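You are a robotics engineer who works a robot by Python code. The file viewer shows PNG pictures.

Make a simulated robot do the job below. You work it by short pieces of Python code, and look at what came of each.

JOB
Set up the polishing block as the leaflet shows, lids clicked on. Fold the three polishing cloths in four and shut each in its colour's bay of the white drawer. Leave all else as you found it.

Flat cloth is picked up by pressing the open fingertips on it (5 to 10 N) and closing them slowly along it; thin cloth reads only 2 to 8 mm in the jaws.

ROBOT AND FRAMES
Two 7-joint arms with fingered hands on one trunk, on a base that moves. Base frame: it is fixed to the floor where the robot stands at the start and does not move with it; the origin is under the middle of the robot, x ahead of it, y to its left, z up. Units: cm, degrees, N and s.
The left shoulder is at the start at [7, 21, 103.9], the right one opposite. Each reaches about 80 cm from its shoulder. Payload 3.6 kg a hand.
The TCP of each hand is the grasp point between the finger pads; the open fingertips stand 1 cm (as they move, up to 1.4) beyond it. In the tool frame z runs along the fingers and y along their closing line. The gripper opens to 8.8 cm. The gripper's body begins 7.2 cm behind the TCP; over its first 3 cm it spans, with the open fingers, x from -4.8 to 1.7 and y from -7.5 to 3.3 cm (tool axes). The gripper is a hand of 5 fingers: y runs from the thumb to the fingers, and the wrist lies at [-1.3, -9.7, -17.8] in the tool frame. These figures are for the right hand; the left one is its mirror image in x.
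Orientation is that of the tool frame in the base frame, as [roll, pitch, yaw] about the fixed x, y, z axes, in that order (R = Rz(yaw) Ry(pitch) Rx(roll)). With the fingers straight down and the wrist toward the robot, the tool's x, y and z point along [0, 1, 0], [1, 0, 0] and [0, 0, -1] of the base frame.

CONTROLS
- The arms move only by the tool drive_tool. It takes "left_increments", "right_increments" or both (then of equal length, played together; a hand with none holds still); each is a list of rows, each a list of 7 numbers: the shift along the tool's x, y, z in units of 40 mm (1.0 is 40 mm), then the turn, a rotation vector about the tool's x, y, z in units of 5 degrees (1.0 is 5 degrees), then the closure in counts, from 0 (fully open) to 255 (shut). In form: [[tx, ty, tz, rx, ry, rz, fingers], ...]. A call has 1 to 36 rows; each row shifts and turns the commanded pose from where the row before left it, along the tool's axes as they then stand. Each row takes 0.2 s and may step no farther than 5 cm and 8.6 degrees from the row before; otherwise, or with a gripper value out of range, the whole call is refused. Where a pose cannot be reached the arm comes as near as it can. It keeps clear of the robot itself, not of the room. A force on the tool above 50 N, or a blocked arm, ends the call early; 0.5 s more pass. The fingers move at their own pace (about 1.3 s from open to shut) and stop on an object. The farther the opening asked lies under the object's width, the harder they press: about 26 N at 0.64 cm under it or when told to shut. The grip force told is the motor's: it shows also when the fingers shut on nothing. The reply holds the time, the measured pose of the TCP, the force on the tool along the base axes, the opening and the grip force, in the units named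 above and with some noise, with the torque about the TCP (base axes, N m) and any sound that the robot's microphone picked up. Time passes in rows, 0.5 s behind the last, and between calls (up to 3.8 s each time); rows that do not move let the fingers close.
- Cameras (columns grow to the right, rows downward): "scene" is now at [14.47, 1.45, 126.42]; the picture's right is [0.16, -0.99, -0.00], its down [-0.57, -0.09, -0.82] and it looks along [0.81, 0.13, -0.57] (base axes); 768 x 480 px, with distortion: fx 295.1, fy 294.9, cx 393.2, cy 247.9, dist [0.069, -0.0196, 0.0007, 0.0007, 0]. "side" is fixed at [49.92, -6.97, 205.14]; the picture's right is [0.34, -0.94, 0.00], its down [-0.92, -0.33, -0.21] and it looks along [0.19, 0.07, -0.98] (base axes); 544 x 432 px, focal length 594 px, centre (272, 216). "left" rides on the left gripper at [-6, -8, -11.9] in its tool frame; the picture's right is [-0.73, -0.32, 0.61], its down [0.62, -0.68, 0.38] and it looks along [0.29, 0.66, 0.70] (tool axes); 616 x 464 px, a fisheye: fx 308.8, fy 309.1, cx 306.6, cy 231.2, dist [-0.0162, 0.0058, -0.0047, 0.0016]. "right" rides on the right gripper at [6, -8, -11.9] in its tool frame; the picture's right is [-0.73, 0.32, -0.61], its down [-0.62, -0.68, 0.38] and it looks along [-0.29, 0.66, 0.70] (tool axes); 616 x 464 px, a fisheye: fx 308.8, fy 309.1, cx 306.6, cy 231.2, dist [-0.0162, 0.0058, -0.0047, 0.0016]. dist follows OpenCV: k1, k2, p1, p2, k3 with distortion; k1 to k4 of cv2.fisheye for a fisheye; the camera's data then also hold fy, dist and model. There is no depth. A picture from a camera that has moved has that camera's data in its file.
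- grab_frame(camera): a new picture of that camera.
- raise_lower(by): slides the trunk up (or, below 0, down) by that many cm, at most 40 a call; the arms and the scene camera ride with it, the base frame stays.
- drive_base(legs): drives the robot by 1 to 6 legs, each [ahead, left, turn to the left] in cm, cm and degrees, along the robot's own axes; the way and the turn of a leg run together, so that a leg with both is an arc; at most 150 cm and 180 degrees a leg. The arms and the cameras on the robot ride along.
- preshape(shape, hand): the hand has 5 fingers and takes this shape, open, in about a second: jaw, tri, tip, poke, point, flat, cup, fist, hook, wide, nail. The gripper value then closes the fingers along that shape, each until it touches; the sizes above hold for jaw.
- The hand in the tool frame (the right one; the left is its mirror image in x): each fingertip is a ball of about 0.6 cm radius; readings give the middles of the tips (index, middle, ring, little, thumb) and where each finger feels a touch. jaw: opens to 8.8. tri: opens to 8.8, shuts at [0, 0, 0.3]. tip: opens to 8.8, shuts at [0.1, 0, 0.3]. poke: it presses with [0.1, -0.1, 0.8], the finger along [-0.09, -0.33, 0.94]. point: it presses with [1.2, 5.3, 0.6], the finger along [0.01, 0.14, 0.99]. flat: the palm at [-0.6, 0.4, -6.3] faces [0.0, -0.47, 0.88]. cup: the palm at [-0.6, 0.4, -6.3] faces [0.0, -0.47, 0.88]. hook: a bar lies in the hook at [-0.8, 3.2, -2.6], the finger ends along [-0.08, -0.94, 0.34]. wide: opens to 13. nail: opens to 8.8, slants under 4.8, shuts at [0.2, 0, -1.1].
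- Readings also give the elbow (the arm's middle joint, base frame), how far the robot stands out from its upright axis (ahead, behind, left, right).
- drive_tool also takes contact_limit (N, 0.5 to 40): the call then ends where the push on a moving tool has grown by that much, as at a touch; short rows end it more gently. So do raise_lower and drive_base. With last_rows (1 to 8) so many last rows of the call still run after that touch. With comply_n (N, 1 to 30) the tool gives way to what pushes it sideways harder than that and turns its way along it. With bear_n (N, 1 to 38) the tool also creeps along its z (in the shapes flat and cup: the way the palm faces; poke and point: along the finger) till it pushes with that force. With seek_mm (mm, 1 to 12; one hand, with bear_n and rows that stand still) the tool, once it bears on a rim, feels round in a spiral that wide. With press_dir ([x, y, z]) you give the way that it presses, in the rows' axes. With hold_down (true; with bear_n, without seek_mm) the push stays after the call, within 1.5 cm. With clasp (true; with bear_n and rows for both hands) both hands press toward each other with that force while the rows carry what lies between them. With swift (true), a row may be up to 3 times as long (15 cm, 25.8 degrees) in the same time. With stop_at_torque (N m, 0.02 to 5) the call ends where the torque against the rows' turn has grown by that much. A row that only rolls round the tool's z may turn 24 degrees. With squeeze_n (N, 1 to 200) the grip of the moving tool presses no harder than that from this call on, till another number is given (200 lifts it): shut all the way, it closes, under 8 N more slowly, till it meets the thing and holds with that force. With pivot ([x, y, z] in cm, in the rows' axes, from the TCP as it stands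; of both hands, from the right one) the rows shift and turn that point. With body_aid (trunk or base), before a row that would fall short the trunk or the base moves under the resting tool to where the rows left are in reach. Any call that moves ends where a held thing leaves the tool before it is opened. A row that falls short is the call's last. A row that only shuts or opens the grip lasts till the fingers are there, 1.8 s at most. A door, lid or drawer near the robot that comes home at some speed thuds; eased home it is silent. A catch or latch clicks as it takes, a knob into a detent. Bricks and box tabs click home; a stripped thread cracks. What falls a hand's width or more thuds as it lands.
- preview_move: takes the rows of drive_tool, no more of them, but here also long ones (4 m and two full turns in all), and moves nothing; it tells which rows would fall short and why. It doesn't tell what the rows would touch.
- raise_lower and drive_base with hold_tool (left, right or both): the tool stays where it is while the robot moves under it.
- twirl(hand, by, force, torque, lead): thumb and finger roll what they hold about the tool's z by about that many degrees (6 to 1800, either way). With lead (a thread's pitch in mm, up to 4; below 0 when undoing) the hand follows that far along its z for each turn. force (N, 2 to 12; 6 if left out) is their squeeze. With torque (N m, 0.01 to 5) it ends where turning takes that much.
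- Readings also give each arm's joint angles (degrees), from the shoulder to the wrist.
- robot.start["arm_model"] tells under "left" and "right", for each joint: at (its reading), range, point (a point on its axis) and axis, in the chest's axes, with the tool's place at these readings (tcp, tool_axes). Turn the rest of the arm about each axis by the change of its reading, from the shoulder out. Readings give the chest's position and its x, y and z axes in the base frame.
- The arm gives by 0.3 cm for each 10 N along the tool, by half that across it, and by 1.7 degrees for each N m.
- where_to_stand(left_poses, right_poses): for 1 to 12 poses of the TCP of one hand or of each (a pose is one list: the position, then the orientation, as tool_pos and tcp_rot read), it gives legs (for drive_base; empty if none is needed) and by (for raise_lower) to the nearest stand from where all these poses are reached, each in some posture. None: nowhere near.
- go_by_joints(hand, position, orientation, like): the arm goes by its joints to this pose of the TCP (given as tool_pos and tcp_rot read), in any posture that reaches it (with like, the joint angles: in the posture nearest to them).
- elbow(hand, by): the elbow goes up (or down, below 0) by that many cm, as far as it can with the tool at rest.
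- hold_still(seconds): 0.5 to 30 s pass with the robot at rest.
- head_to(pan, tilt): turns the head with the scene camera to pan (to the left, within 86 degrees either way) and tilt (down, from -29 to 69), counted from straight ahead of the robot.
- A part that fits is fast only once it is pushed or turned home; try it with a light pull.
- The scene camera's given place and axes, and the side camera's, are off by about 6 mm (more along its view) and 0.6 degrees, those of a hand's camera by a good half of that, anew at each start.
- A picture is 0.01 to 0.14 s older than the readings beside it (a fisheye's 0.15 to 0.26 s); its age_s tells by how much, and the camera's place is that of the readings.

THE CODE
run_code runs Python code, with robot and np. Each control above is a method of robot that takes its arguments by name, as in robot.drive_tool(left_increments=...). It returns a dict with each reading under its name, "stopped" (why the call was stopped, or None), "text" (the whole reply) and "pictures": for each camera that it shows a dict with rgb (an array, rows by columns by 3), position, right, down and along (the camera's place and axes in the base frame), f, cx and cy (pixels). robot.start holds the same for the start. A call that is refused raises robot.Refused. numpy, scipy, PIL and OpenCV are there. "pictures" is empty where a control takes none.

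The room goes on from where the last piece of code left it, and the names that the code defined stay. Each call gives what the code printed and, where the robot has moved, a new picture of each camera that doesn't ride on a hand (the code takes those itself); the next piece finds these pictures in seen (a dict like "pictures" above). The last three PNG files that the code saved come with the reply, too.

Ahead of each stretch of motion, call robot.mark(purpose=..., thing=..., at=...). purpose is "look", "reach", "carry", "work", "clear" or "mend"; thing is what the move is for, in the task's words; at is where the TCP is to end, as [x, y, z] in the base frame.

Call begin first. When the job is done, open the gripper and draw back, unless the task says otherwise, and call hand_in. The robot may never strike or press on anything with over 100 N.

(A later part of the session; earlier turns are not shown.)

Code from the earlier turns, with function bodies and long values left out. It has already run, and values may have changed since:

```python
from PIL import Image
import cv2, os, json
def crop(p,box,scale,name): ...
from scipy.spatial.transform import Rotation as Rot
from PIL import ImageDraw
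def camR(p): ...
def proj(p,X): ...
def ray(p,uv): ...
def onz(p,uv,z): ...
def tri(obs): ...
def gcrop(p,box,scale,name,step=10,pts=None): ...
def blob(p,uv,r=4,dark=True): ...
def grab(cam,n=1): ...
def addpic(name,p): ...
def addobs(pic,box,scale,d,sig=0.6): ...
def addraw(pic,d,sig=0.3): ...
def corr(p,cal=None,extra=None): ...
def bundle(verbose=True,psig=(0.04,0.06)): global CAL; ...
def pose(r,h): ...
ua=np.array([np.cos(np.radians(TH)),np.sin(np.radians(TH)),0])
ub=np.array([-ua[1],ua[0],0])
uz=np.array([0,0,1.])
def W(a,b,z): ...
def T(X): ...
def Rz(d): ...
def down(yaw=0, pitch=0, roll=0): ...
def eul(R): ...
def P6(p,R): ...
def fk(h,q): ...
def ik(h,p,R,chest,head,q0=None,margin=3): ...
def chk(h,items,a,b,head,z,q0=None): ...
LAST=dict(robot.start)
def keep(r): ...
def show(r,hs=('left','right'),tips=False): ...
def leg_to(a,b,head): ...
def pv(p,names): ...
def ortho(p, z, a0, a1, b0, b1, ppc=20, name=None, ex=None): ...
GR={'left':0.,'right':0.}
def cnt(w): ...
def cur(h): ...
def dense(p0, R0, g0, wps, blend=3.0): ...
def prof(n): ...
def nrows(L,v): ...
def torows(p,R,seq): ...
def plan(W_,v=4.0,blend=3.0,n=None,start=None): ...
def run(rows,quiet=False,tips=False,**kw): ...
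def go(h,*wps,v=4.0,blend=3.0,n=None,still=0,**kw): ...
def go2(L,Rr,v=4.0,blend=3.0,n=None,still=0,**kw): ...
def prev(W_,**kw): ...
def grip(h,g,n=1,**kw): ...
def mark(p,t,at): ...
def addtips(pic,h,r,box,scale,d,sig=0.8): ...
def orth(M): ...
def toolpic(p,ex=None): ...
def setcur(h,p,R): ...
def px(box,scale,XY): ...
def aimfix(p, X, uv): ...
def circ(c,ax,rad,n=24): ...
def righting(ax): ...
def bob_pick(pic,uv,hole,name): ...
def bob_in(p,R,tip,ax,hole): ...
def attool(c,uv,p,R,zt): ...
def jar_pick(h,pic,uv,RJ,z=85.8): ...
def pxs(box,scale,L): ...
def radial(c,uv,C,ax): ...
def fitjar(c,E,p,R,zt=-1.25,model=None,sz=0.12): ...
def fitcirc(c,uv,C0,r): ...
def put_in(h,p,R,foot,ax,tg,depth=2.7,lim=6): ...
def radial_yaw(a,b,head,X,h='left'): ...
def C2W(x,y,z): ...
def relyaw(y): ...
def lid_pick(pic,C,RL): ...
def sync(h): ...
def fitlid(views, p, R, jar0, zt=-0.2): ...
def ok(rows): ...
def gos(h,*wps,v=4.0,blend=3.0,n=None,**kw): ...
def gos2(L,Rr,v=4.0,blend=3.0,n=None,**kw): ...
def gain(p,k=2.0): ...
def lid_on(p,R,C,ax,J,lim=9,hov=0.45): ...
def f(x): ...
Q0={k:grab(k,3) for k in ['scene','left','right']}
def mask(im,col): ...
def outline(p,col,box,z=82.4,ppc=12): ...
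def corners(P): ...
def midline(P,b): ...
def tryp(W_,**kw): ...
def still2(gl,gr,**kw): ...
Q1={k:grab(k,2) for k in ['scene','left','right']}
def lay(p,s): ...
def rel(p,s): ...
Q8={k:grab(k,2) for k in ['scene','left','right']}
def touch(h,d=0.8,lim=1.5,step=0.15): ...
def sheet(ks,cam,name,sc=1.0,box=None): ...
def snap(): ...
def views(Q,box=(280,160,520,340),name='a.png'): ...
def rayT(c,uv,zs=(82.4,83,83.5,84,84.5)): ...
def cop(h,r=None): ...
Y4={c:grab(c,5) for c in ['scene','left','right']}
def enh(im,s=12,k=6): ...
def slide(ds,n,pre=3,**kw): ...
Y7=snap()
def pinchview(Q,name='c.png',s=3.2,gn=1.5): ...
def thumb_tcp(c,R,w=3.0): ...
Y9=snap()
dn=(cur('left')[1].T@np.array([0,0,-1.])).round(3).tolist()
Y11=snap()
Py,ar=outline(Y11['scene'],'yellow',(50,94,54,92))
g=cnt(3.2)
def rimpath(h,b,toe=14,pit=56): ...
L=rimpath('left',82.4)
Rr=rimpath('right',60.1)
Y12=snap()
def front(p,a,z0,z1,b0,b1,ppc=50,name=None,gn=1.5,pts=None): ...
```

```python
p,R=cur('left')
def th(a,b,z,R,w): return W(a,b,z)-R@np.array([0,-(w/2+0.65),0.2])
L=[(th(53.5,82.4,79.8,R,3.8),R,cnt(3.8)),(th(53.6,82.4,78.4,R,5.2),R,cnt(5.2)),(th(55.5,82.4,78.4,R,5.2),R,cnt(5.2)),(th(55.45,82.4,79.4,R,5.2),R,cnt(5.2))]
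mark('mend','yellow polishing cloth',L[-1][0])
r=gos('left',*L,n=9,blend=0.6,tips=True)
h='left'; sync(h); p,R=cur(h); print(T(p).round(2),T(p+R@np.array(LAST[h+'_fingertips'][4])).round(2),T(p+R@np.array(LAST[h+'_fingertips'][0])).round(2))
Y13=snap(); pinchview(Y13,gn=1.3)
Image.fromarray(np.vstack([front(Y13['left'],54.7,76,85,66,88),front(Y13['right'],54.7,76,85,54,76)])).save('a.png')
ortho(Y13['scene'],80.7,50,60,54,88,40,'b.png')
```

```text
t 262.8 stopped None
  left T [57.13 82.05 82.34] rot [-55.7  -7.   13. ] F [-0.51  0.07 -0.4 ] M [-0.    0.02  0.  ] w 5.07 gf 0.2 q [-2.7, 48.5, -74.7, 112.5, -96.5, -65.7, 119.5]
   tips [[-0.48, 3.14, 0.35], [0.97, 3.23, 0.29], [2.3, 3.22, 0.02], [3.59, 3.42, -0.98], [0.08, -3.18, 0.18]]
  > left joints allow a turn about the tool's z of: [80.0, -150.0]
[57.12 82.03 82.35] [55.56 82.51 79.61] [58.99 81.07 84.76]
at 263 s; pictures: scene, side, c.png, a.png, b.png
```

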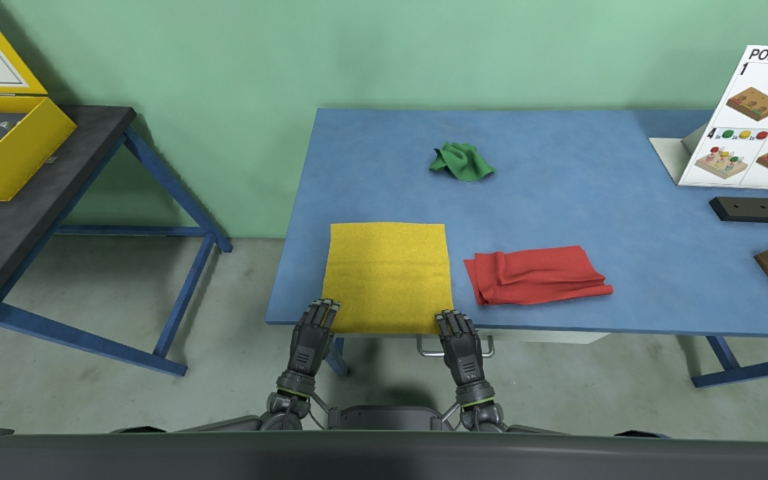

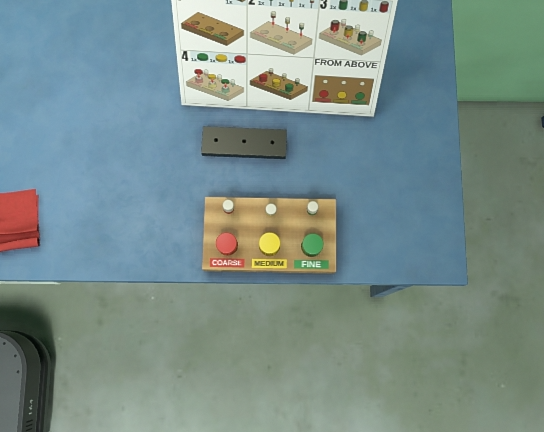

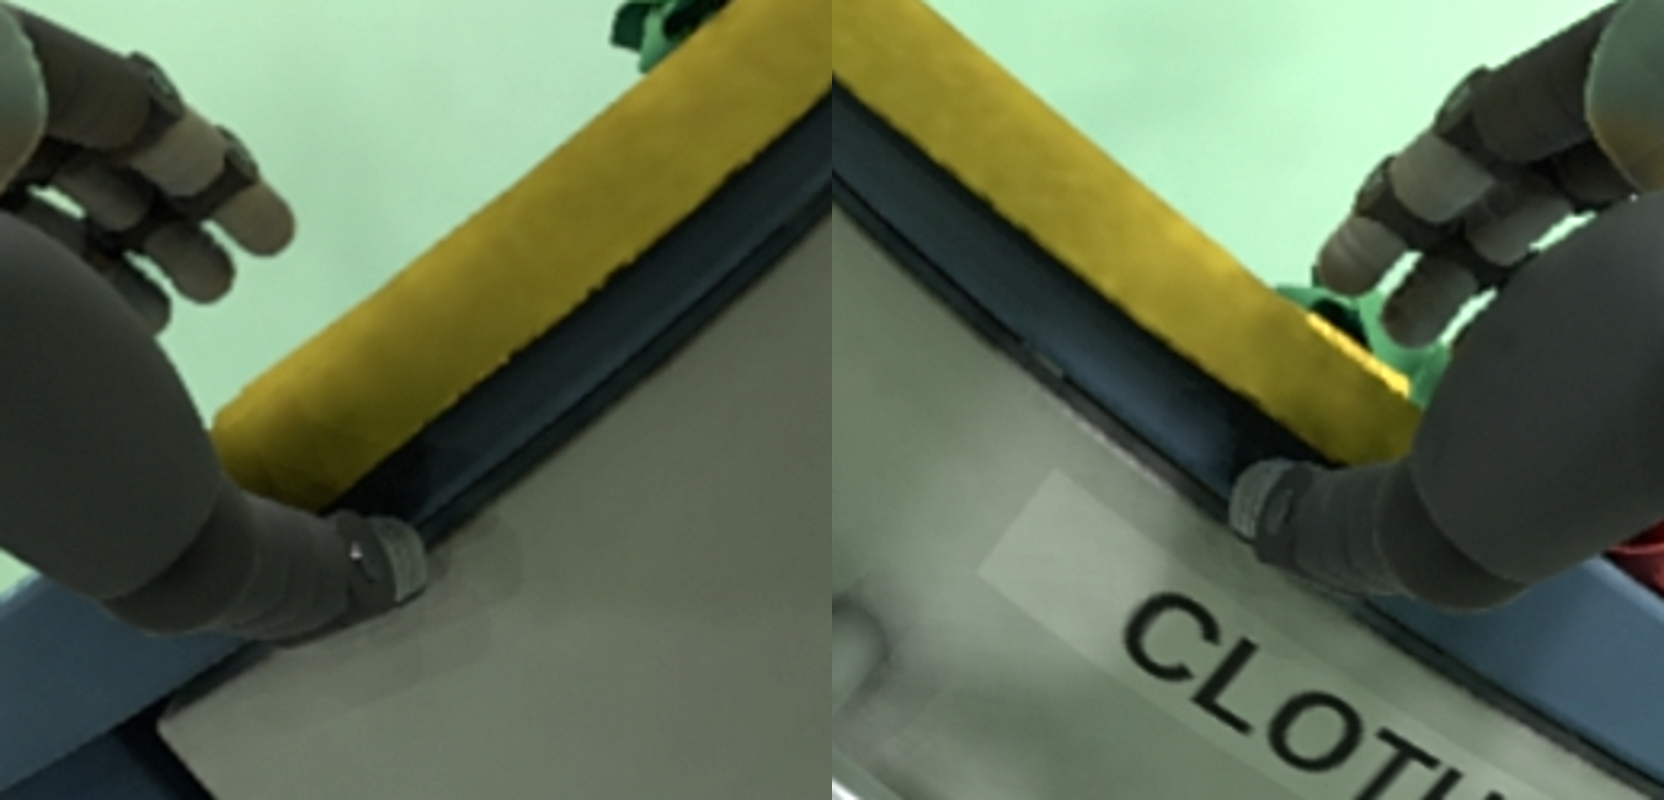

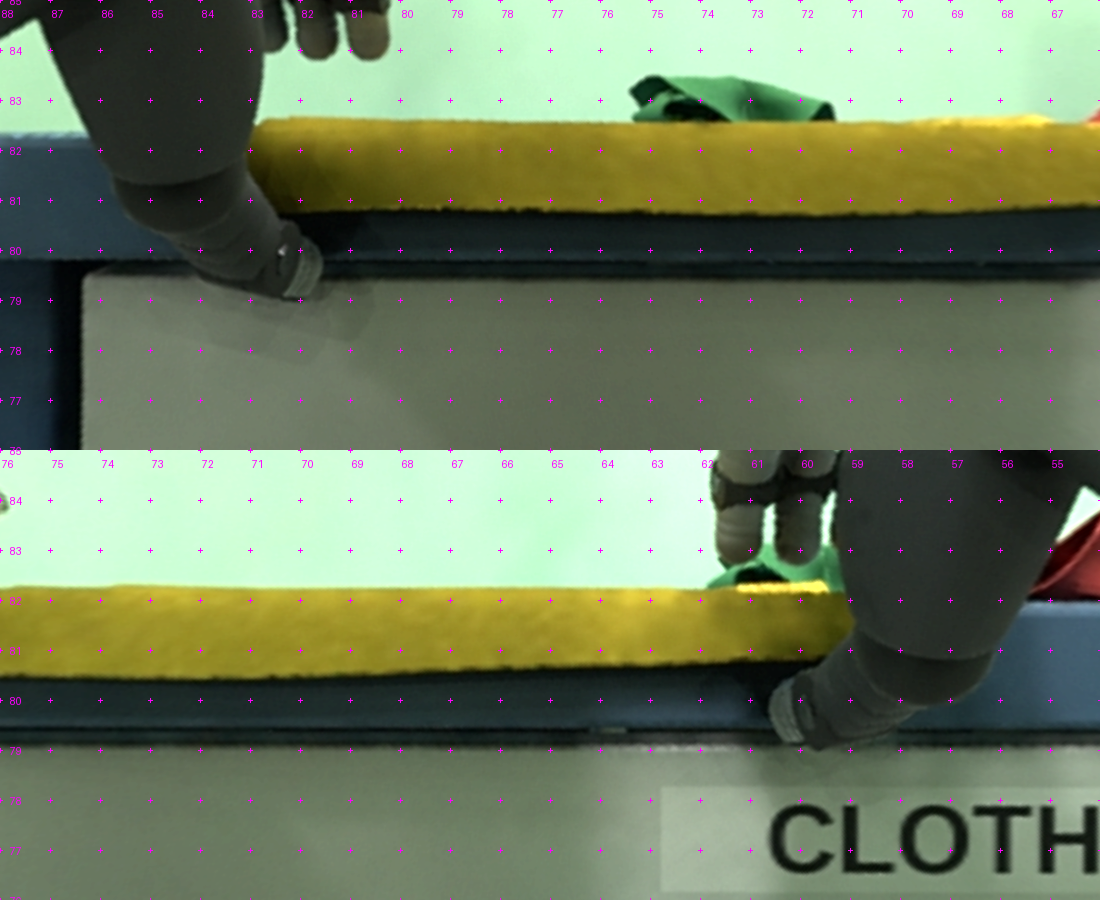

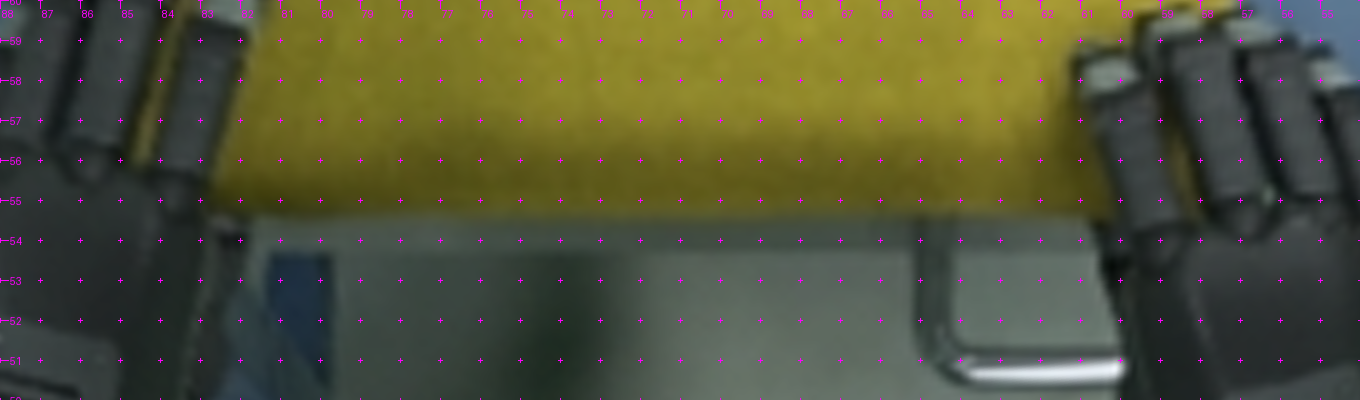

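```python
mark('work','yellow polishing cloth',W(55.35,82.3,82.8))
rows={}
n=6
for h,b in (('left',82.3),('right',60.2)):
    p,R=cur(h); q=W(55.35,b,82.8); g0=GR[h]
    seq=[(p+(q-p)*min(1,(i+1)/(n-1)),R,g0+(255-g0)*max(0,(i+0.6)/(n-0.4))) for i in range(n)]+[(q,R,255)]
    rows[h]=torows(p,R,seq)
r=run(rows,tips=True)
Y14=snap(); pinchview(Y14,gn=1.4)
ortho(Y14['scene'],82.35,50,92,52,92,18,'b.png')
```

```text
t 265.9 stopped None
  left T [55.32 82.3  82.71] rot [-55.8  -6.9  12.9] F [ 0.13 -2.37  2.5 ] M [ 0.04 -0.01  0.  ] w 0.02 gf 25.8 q [-4.7, 49.7, -75.5, 114.0, -98.2, -67.4, 119.2]
   tips [[-1.09, 0.7, 0.22], [0.87, -0.21, 0.19], [2.24, 0.09, 0.01], [3.52, 0.16, -1.01], [-0.31, 0.09, -0.01]]
  right T [55.12 59.98 82.78] rot [-55.6   6.6 -13.1] F [-0.47  3.23  0.4 ] M [-0.02 -0.03  0.04] w 0.01 gf 26.0 q [-2.8, 47.1, -78.6, 114.2, -96.3, -69.3, 115.2]
   tips [[0.55, -0.02, 0.28], [-0.94, 0.26, 0.32], [-2.24, -0.14, 0.13], [-3.63, -0.06, -1.02], [-0.14, -0.23, 0.15]]
  > left_mean force: [0.25, -1.65, 0.73]
  > right_mean force: [-0.75, 1.63, 1.0]
  > left joints allow a turn about the tool's z of: [80.0, -150.0]
  > right joints allow a turn about the tool's z of: [140.0, -80.0]
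at 266 s; pictures: scene, side, c.png, b.png
```

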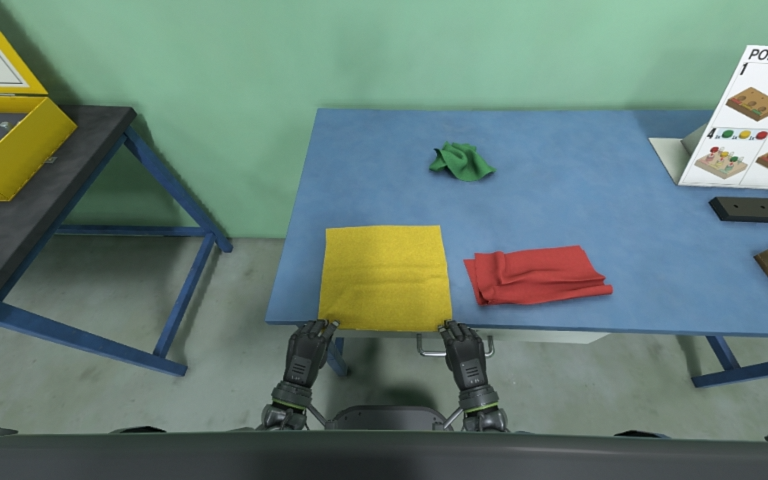

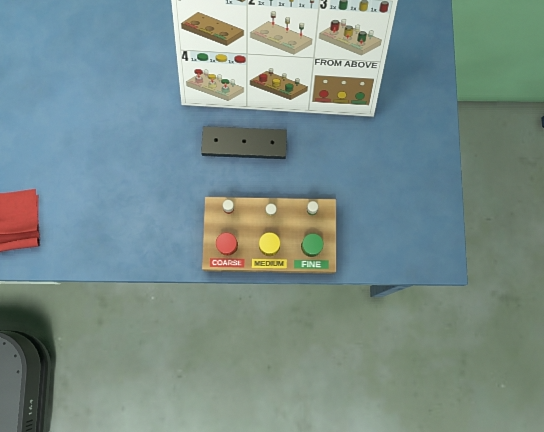

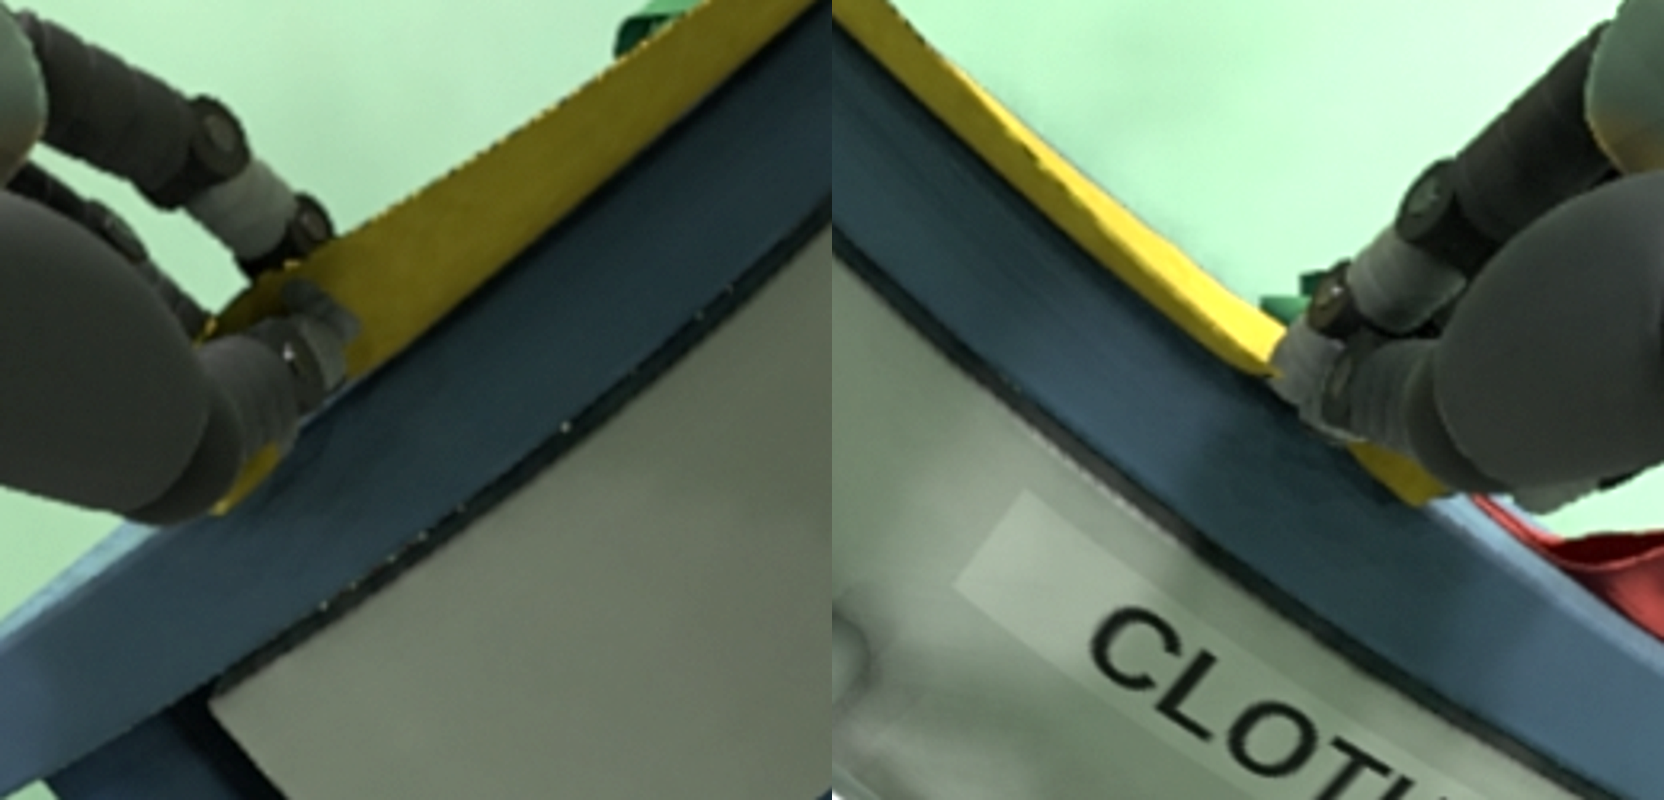

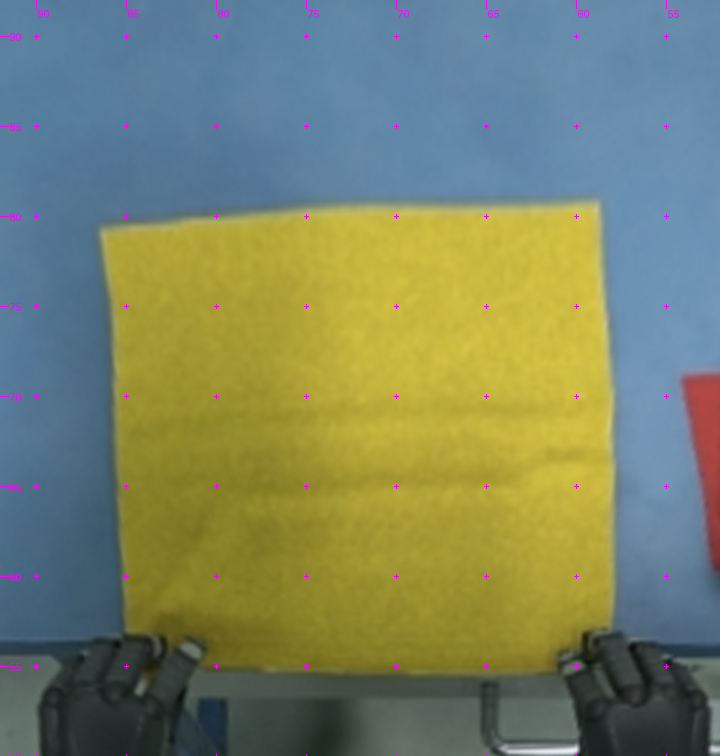

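```python
def rotb(d): return Rot.from_rotvec(np.radians(d)*ub).as_matrix()   # +d tips the fingers from forward to down to backward
R0={h:cur(h)[1] for h in ['left','right']}; print((rotb(56)@R0['left'])[:,2])
def arc(h,b0,b1,aend,da=0):
    P=[(58.0,87.5,16,.12),(65.5+da,91.2+da*0.7,41,.45),(aend-3.2,88.8+da*0.3,58,.8),(aend,85.5,65,1)]
    return [(W(a,b0+(b1-b0)*f,z),Rz(2.5*f)@rotb(d)@R0[h],255) for a,z,d,f in P]
L=arc('left',82.05,83.1,75.6); Rr=arc('right',60.25,61.3,77.6,1.0)
print(tryp({'left':L,'right':Rr},v=2.6))
```

```text
[ 0.05 -0.19 -0.98]
every row is in reach
at 266 s; pictures: scene, side
```

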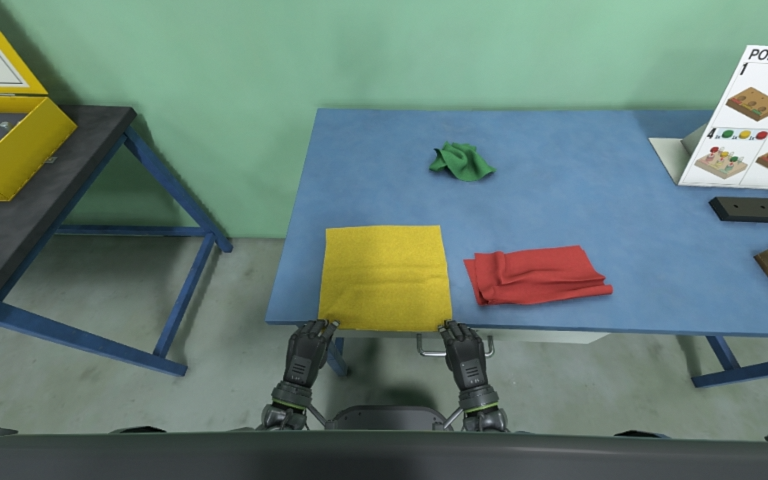

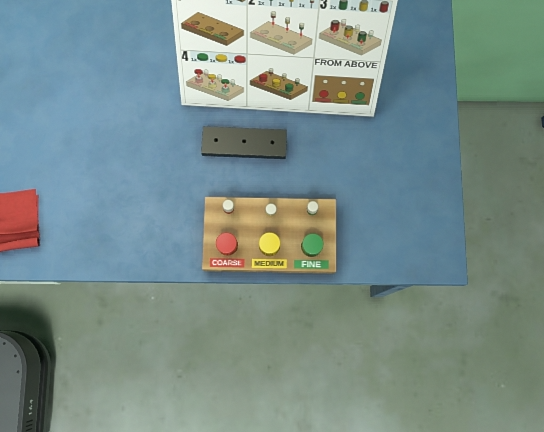

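```python
mark('work','yellow polishing cloth',L[-1][0])
r=gos2(L,Rr,v=2.6,tips=True)
for h in ['left','right']: sync(h); print(T(cur(h)[0]).round(2))
Y15=snap(); views(Y15,(290,170,490,340)); pinchview(Y15,gn=1.4)
ortho(Y15['scene'],82.5,55,92,52,92,18,'b.png')
```

```text
t 270.5 stopped None
  left T [75.6  83.01 85.37] rot [  8.5 -12.5   4.9] F [ 1.18 -1.47  0.1 ] M [ 0.03 -0.07 -0.01] w 0.01 gf 26.1 q [42.3, 42.6, -60.9, 104.1, 41.4, -63.3, 54.4]
   tips [[-0.76, 0.93, 0.41], [0.94, -0.49, 0.16], [2.36, -0.27, -0.04], [3.53, 0.05, -1.05], [-0.16, 0.58, -0.18]]
  right T [77.77 61.45 85.69] rot [ 9.3 12.1 -9.8] F [-0.5   0.39  0.4 ] M [ 0.01 -0.03 -0.01] w 0.01 gf 26.3 q [45.0, 35.0, -60.7, 97.0, 43.0, -64.4, 48.3]
   tips [[0.55, -0.1, 0.24], [-0.97, 0.57, 0.62], [-2.24, -0.14, 0.13], [-3.63, -0.06, -1.02], [-0.36, 0.21, 0.05]]
  > left joints allow a turn about the tool's z of: [110.0, -120.0]
  > right joints allow a turn about the tool's z of: [110.0, -100.0]
[75.62 82.93 85.4 ]
[77.82 61.53 85.56]
at 271 s; pictures: scene, side, a.png, c.png, b.png
```

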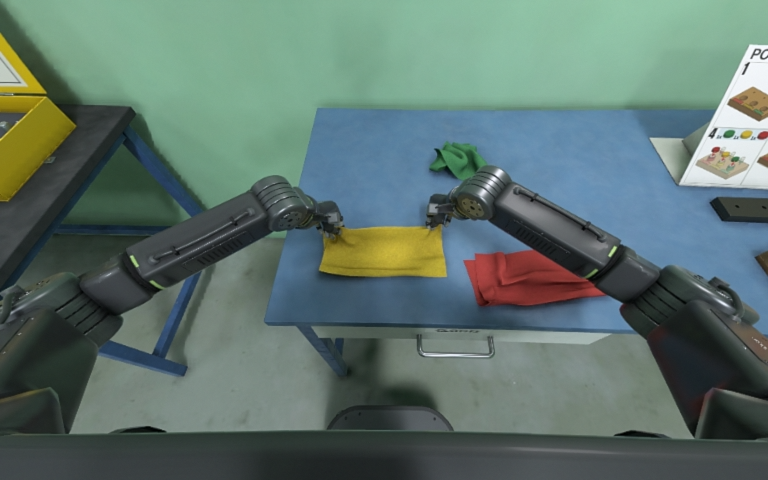

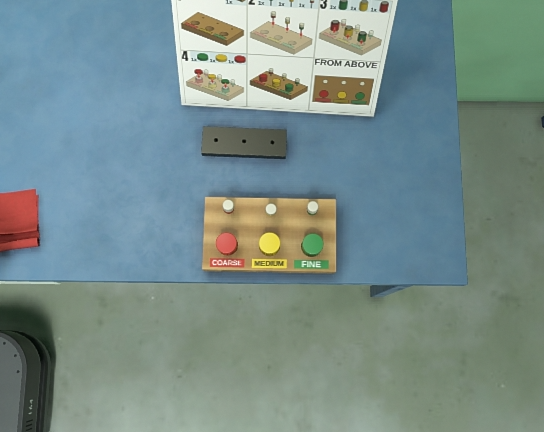

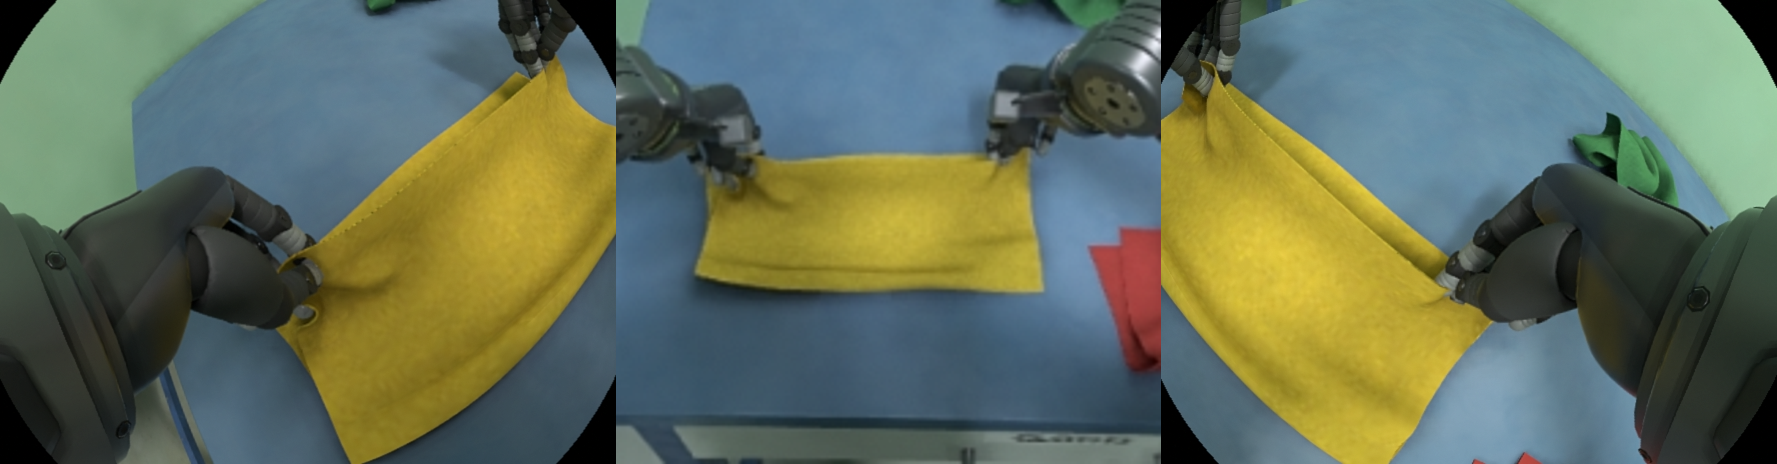

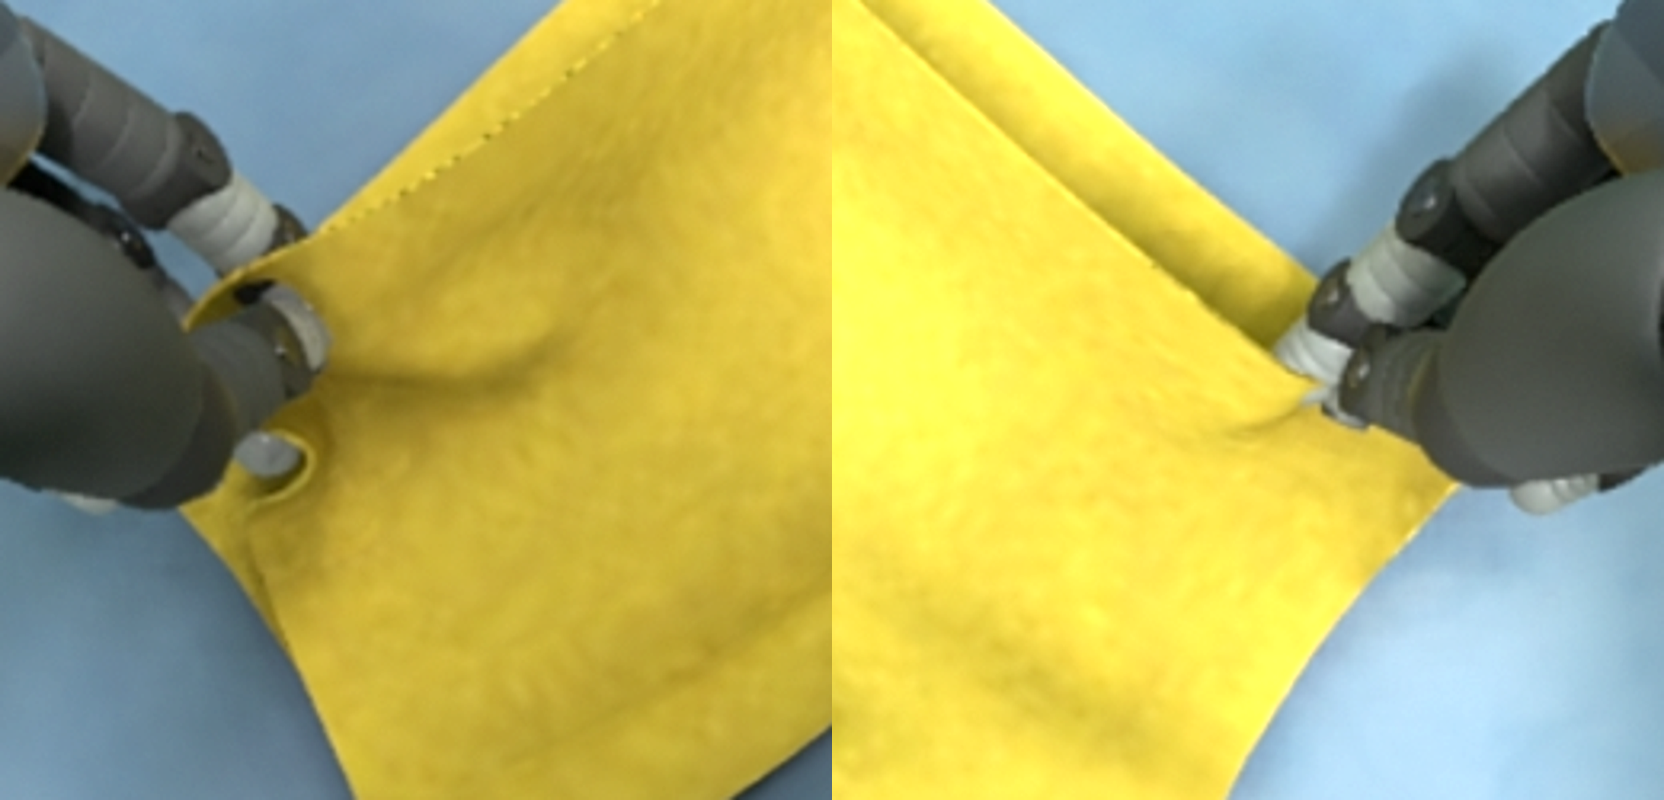

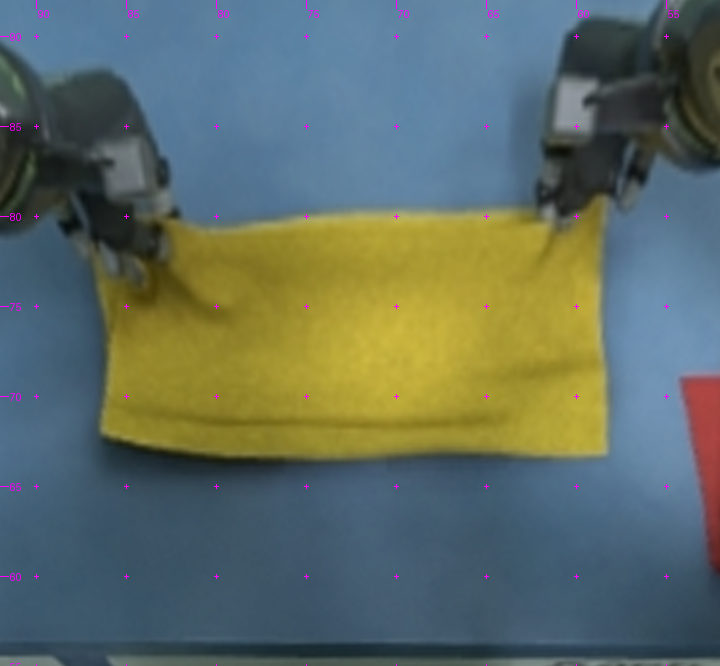

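```python
pl,Rl=cur('left'); pr,Rr0=cur('right')
L=[(W(76.0,83.0,84.1),Rl,255)]; Rr=[(W(79.2,61.5,84.1),Rr0,255)]
r=go2(L,Rr,n=3)
Y16=snap(); views(Y16,(290,170,490,340),'a.png')
mark('clear','yellow polishing cloth',W(77,83,85))
pl,Rl=cur('left'); pr,Rr0=cur('right')
L=[(pl+W(0,0,0.2),Rl,cnt(2.5)),(pl+W(0.5,0,0.8),Rl,cnt(6.5))]; Rr=[(pr+W(0,0,0.2),Rr0,cnt(2.5)),(pr+W(0.3,0,0.8),Rr0,cnt(5.5))]
r=go2(L,Rr,n=5,tips=True)
Y17=snap(); views(Y17,(290,170,490,340),'b.png'); pinchview(Y17,gn=1.4)
```

```text
t 271.8 stopped None
  left T [76.05 82.93 84.12] rot [  8.5 -12.5   4.9] F [ 0.05 -3.51  0.2 ] M [ 0.01 -0.03  0.02] w 0.01 gf 26.5 q [41.6, 41.8, -61.4, 101.8, 40.7, -61.4, 53.6]
  right T [79.08 61.48 84.08] rot [ 9.3 12.1 -9.8] F [ 0.17  4.17 -0.4 ] M [ 0.03 -0.03 -0.02] w 0.01 gf 26.1 q [44.9, 33.2, -61.0, 92.0, 43.1, -61.8, 46.0]
  > left joints allow a turn about the tool's z of: [100.0, -120.0]
  > right joints allow a turn about the tool's z of: [110.0, -90.0]
t 274.9 stopped None
  left T [76.53 82.91 84.78] rot [  8.5 -12.5   4.9] F [-0.16 -0.16 -0.6 ] M [-0.01  0.03  0.03] w 6.81 gf 0.1 q [42.6, 41.6, -61.0, 101.6, 41.6, -62.3, 53.2]
   tips [[-0.49, 3.87, 0.29], [0.91, 3.92, 0.39], [2.31, 3.9, -0.01], [3.64, 3.99, -1.26], [0.06, -3.89, 0.26]]
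  right T [79.54 61.49 84.92] rot [ 9.3 12.1 -9.8] F [-0.64 -0.31  1.1 ] M [ 0.02  0.03 -0.02] w 5.47 gf 0.1 q [46.7, 33.7, -62.0, 92.2, 44.5, -62.1, 46.3]
   tips [[0.54, 3.32, 0.29], [-0.93, 3.31, 0.3], [-2.26, 3.45, 0.09], [-3.64, 3.49, -1.0], [0.02, -3.43, 0.34]]
  > left joints allow a turn about the tool's z of: [100.0, -110.0]
  > right joints allow a turn about the tool's z of: [100.0, -90.0]
at 275 s; pictures: scene, side, a.png, b.png, c.png
```

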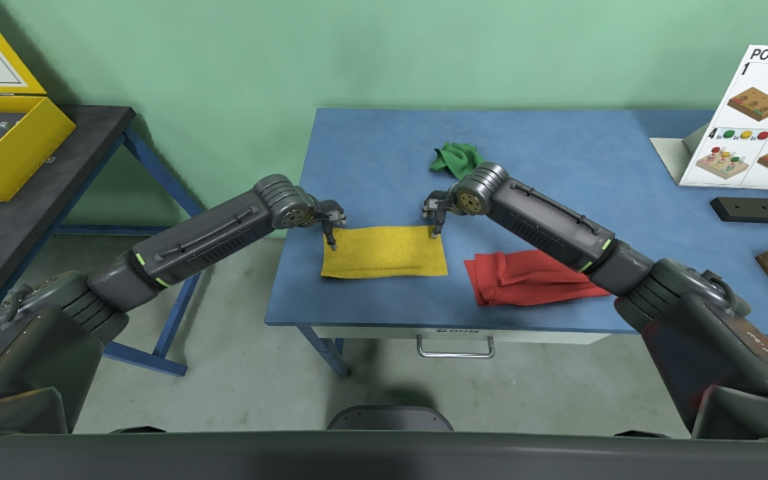

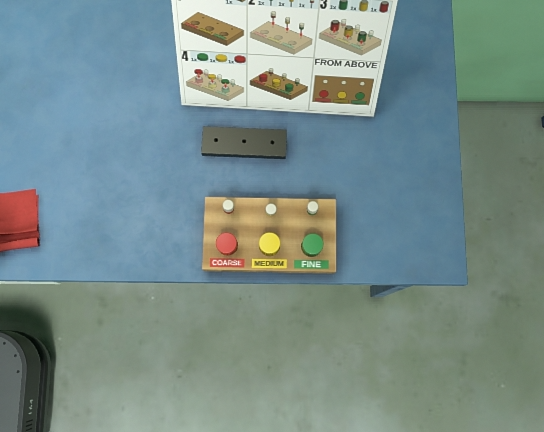

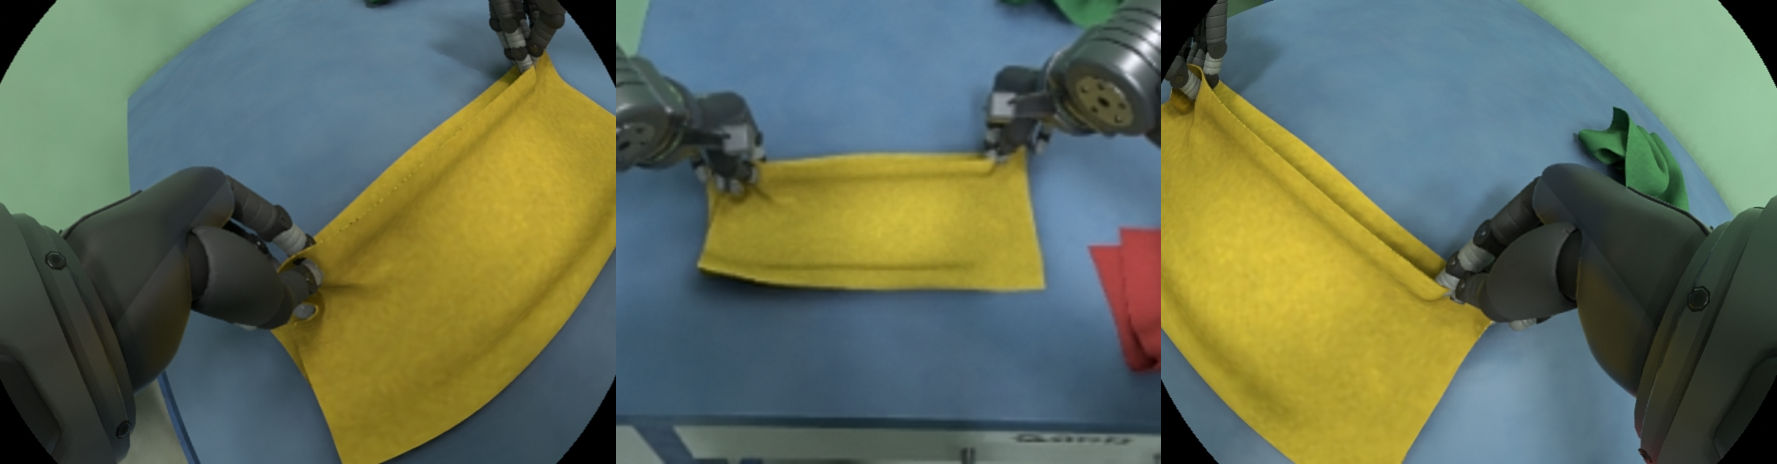

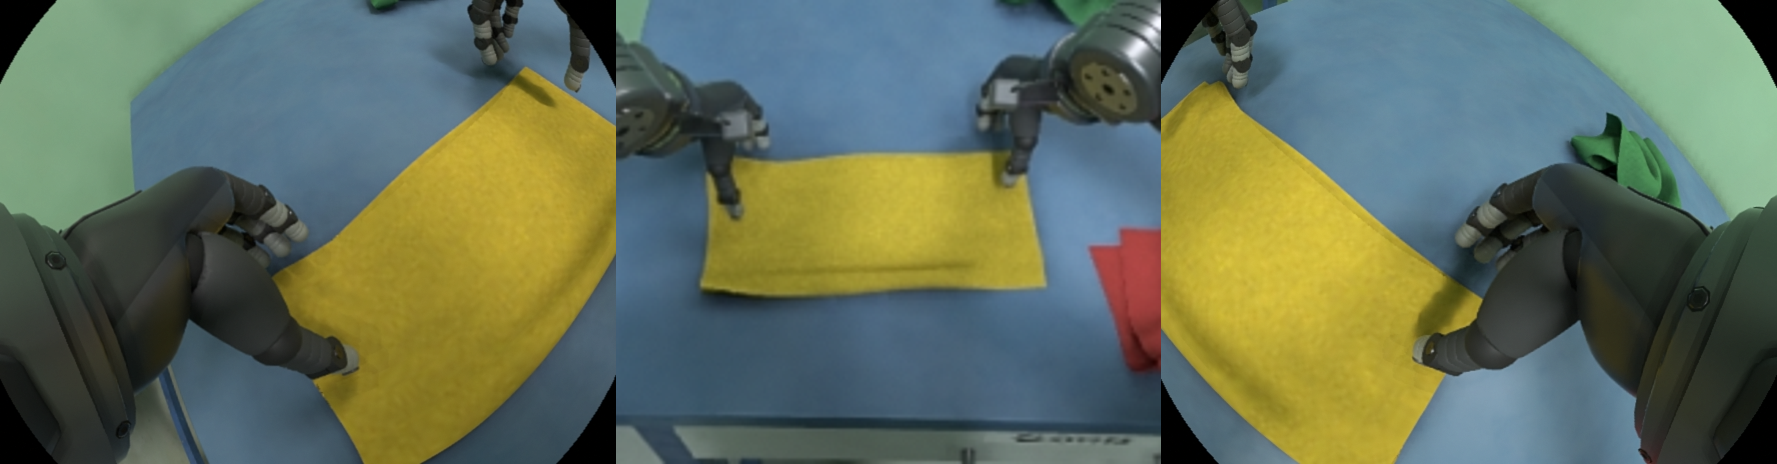

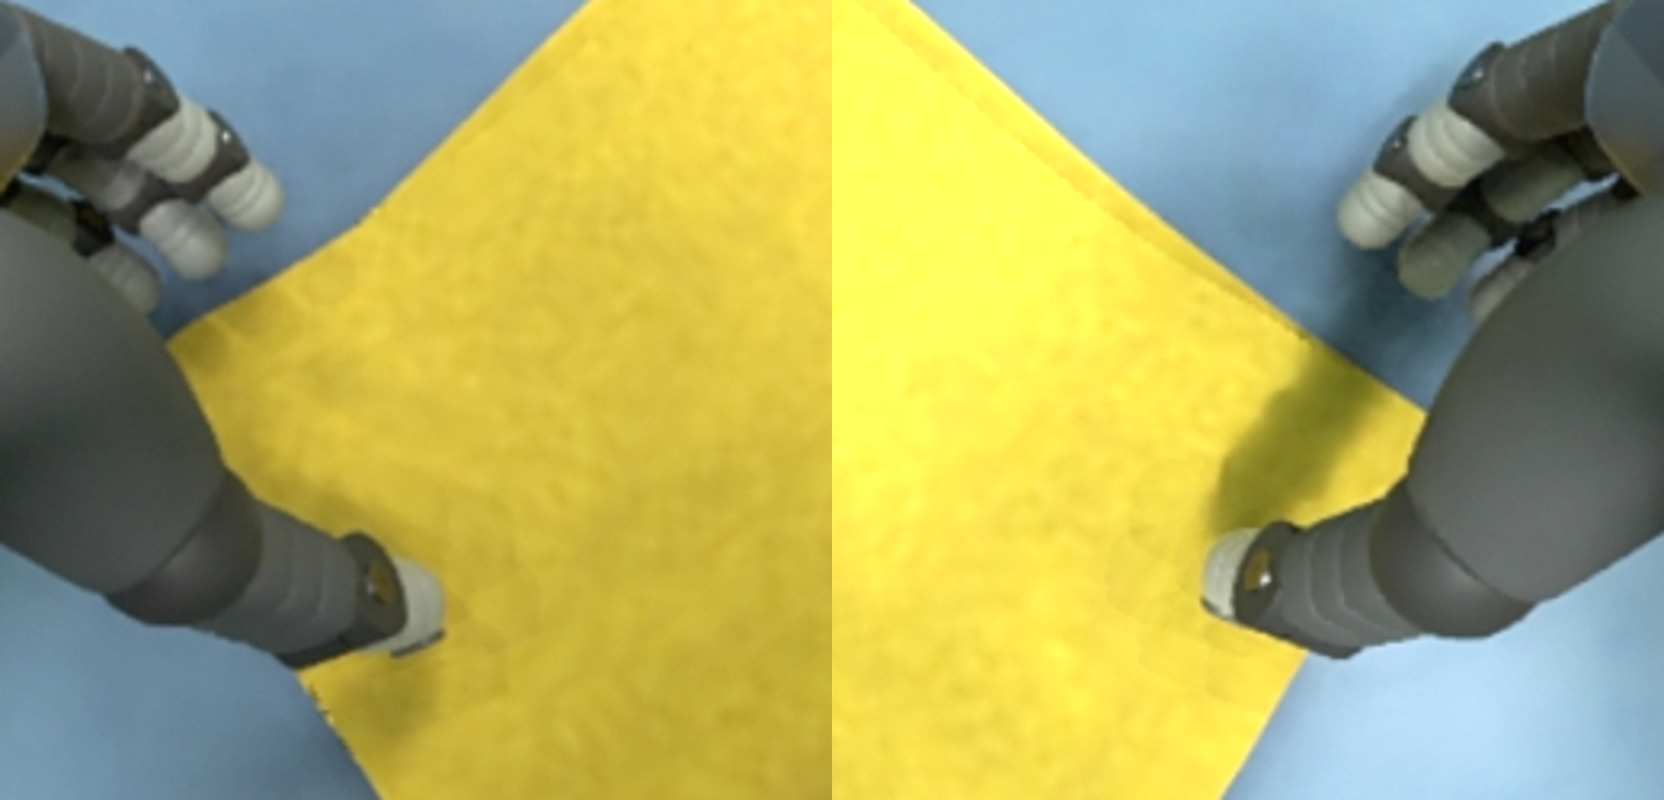

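```python
def virt(p,target,half=11,N=440,gn=1.5):
    c=corr(p); o=np.array(c['position']); d=target-o; D=np.linalg.norm(d); d/=D
    r_=np.cross(d,[0,0,1.]); r_/=np.linalg.norm(r_); dn_=np.cross(d,r_)
    s=(np.arange(N)-N/2+.5)/(N/2)*half; U,V=np.meshgrid(s,s)
    X=target+U.reshape(-1,1)*r_+V.reshape(-1,1)*dn_
    uv=proj(c,X).reshape(N,N,2).astype(np.float32)
    im=cv2.remap(p['rgb'],uv[...,0],uv[...,1],cv2.INTER_CUBIC)
    im=np.clip(255*(np.clip(im*float(gn),0,255)/255)**0.8,0,255).astype(np.uint8)
    return im,dict(position=o,right=r_,down=dn_,along=d,f=D*(N/2)/half,cx=N/2-.5,cy=N/2-.5)
Gc=W(103,51,84)
Y18={c:grab(c,6) for c in ['scene','right']}
srcs=[('Y18s',Y18['scene']),('Q0s',Q0['scene']),('Y18r',Y18['right']),('Y4r',Y4['right']),('Y7r',Y7['right']),('Q8l',Q8['left']),('Q8r',Q8['right']),('Q1l',Q1['left']),('Y9l',Y9['left'])]
VV={}; ims=[]
for k,p in srcs:
    im,c=virt(p,Gc,N=520); VV[k]=c; I=Image.fromarray(im); d=ImageDraw.Draw(I); d.text((4,4),k+str(T(c['position']).round(0)),fill=(255,0,255))
    for t in range(0,520,50): d.line([t,512,t,520],fill=(255,0,255)); d.line([0,t,8,t],fill=(255,0,255))
    ims.append(np.array(I))
Image.fromarray(np.vstack([np.hstack(ims[i:i+3]) for i in range(0,9,3)])).save('a.png')
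```

```text
at 275 s; pictures: a.png
```

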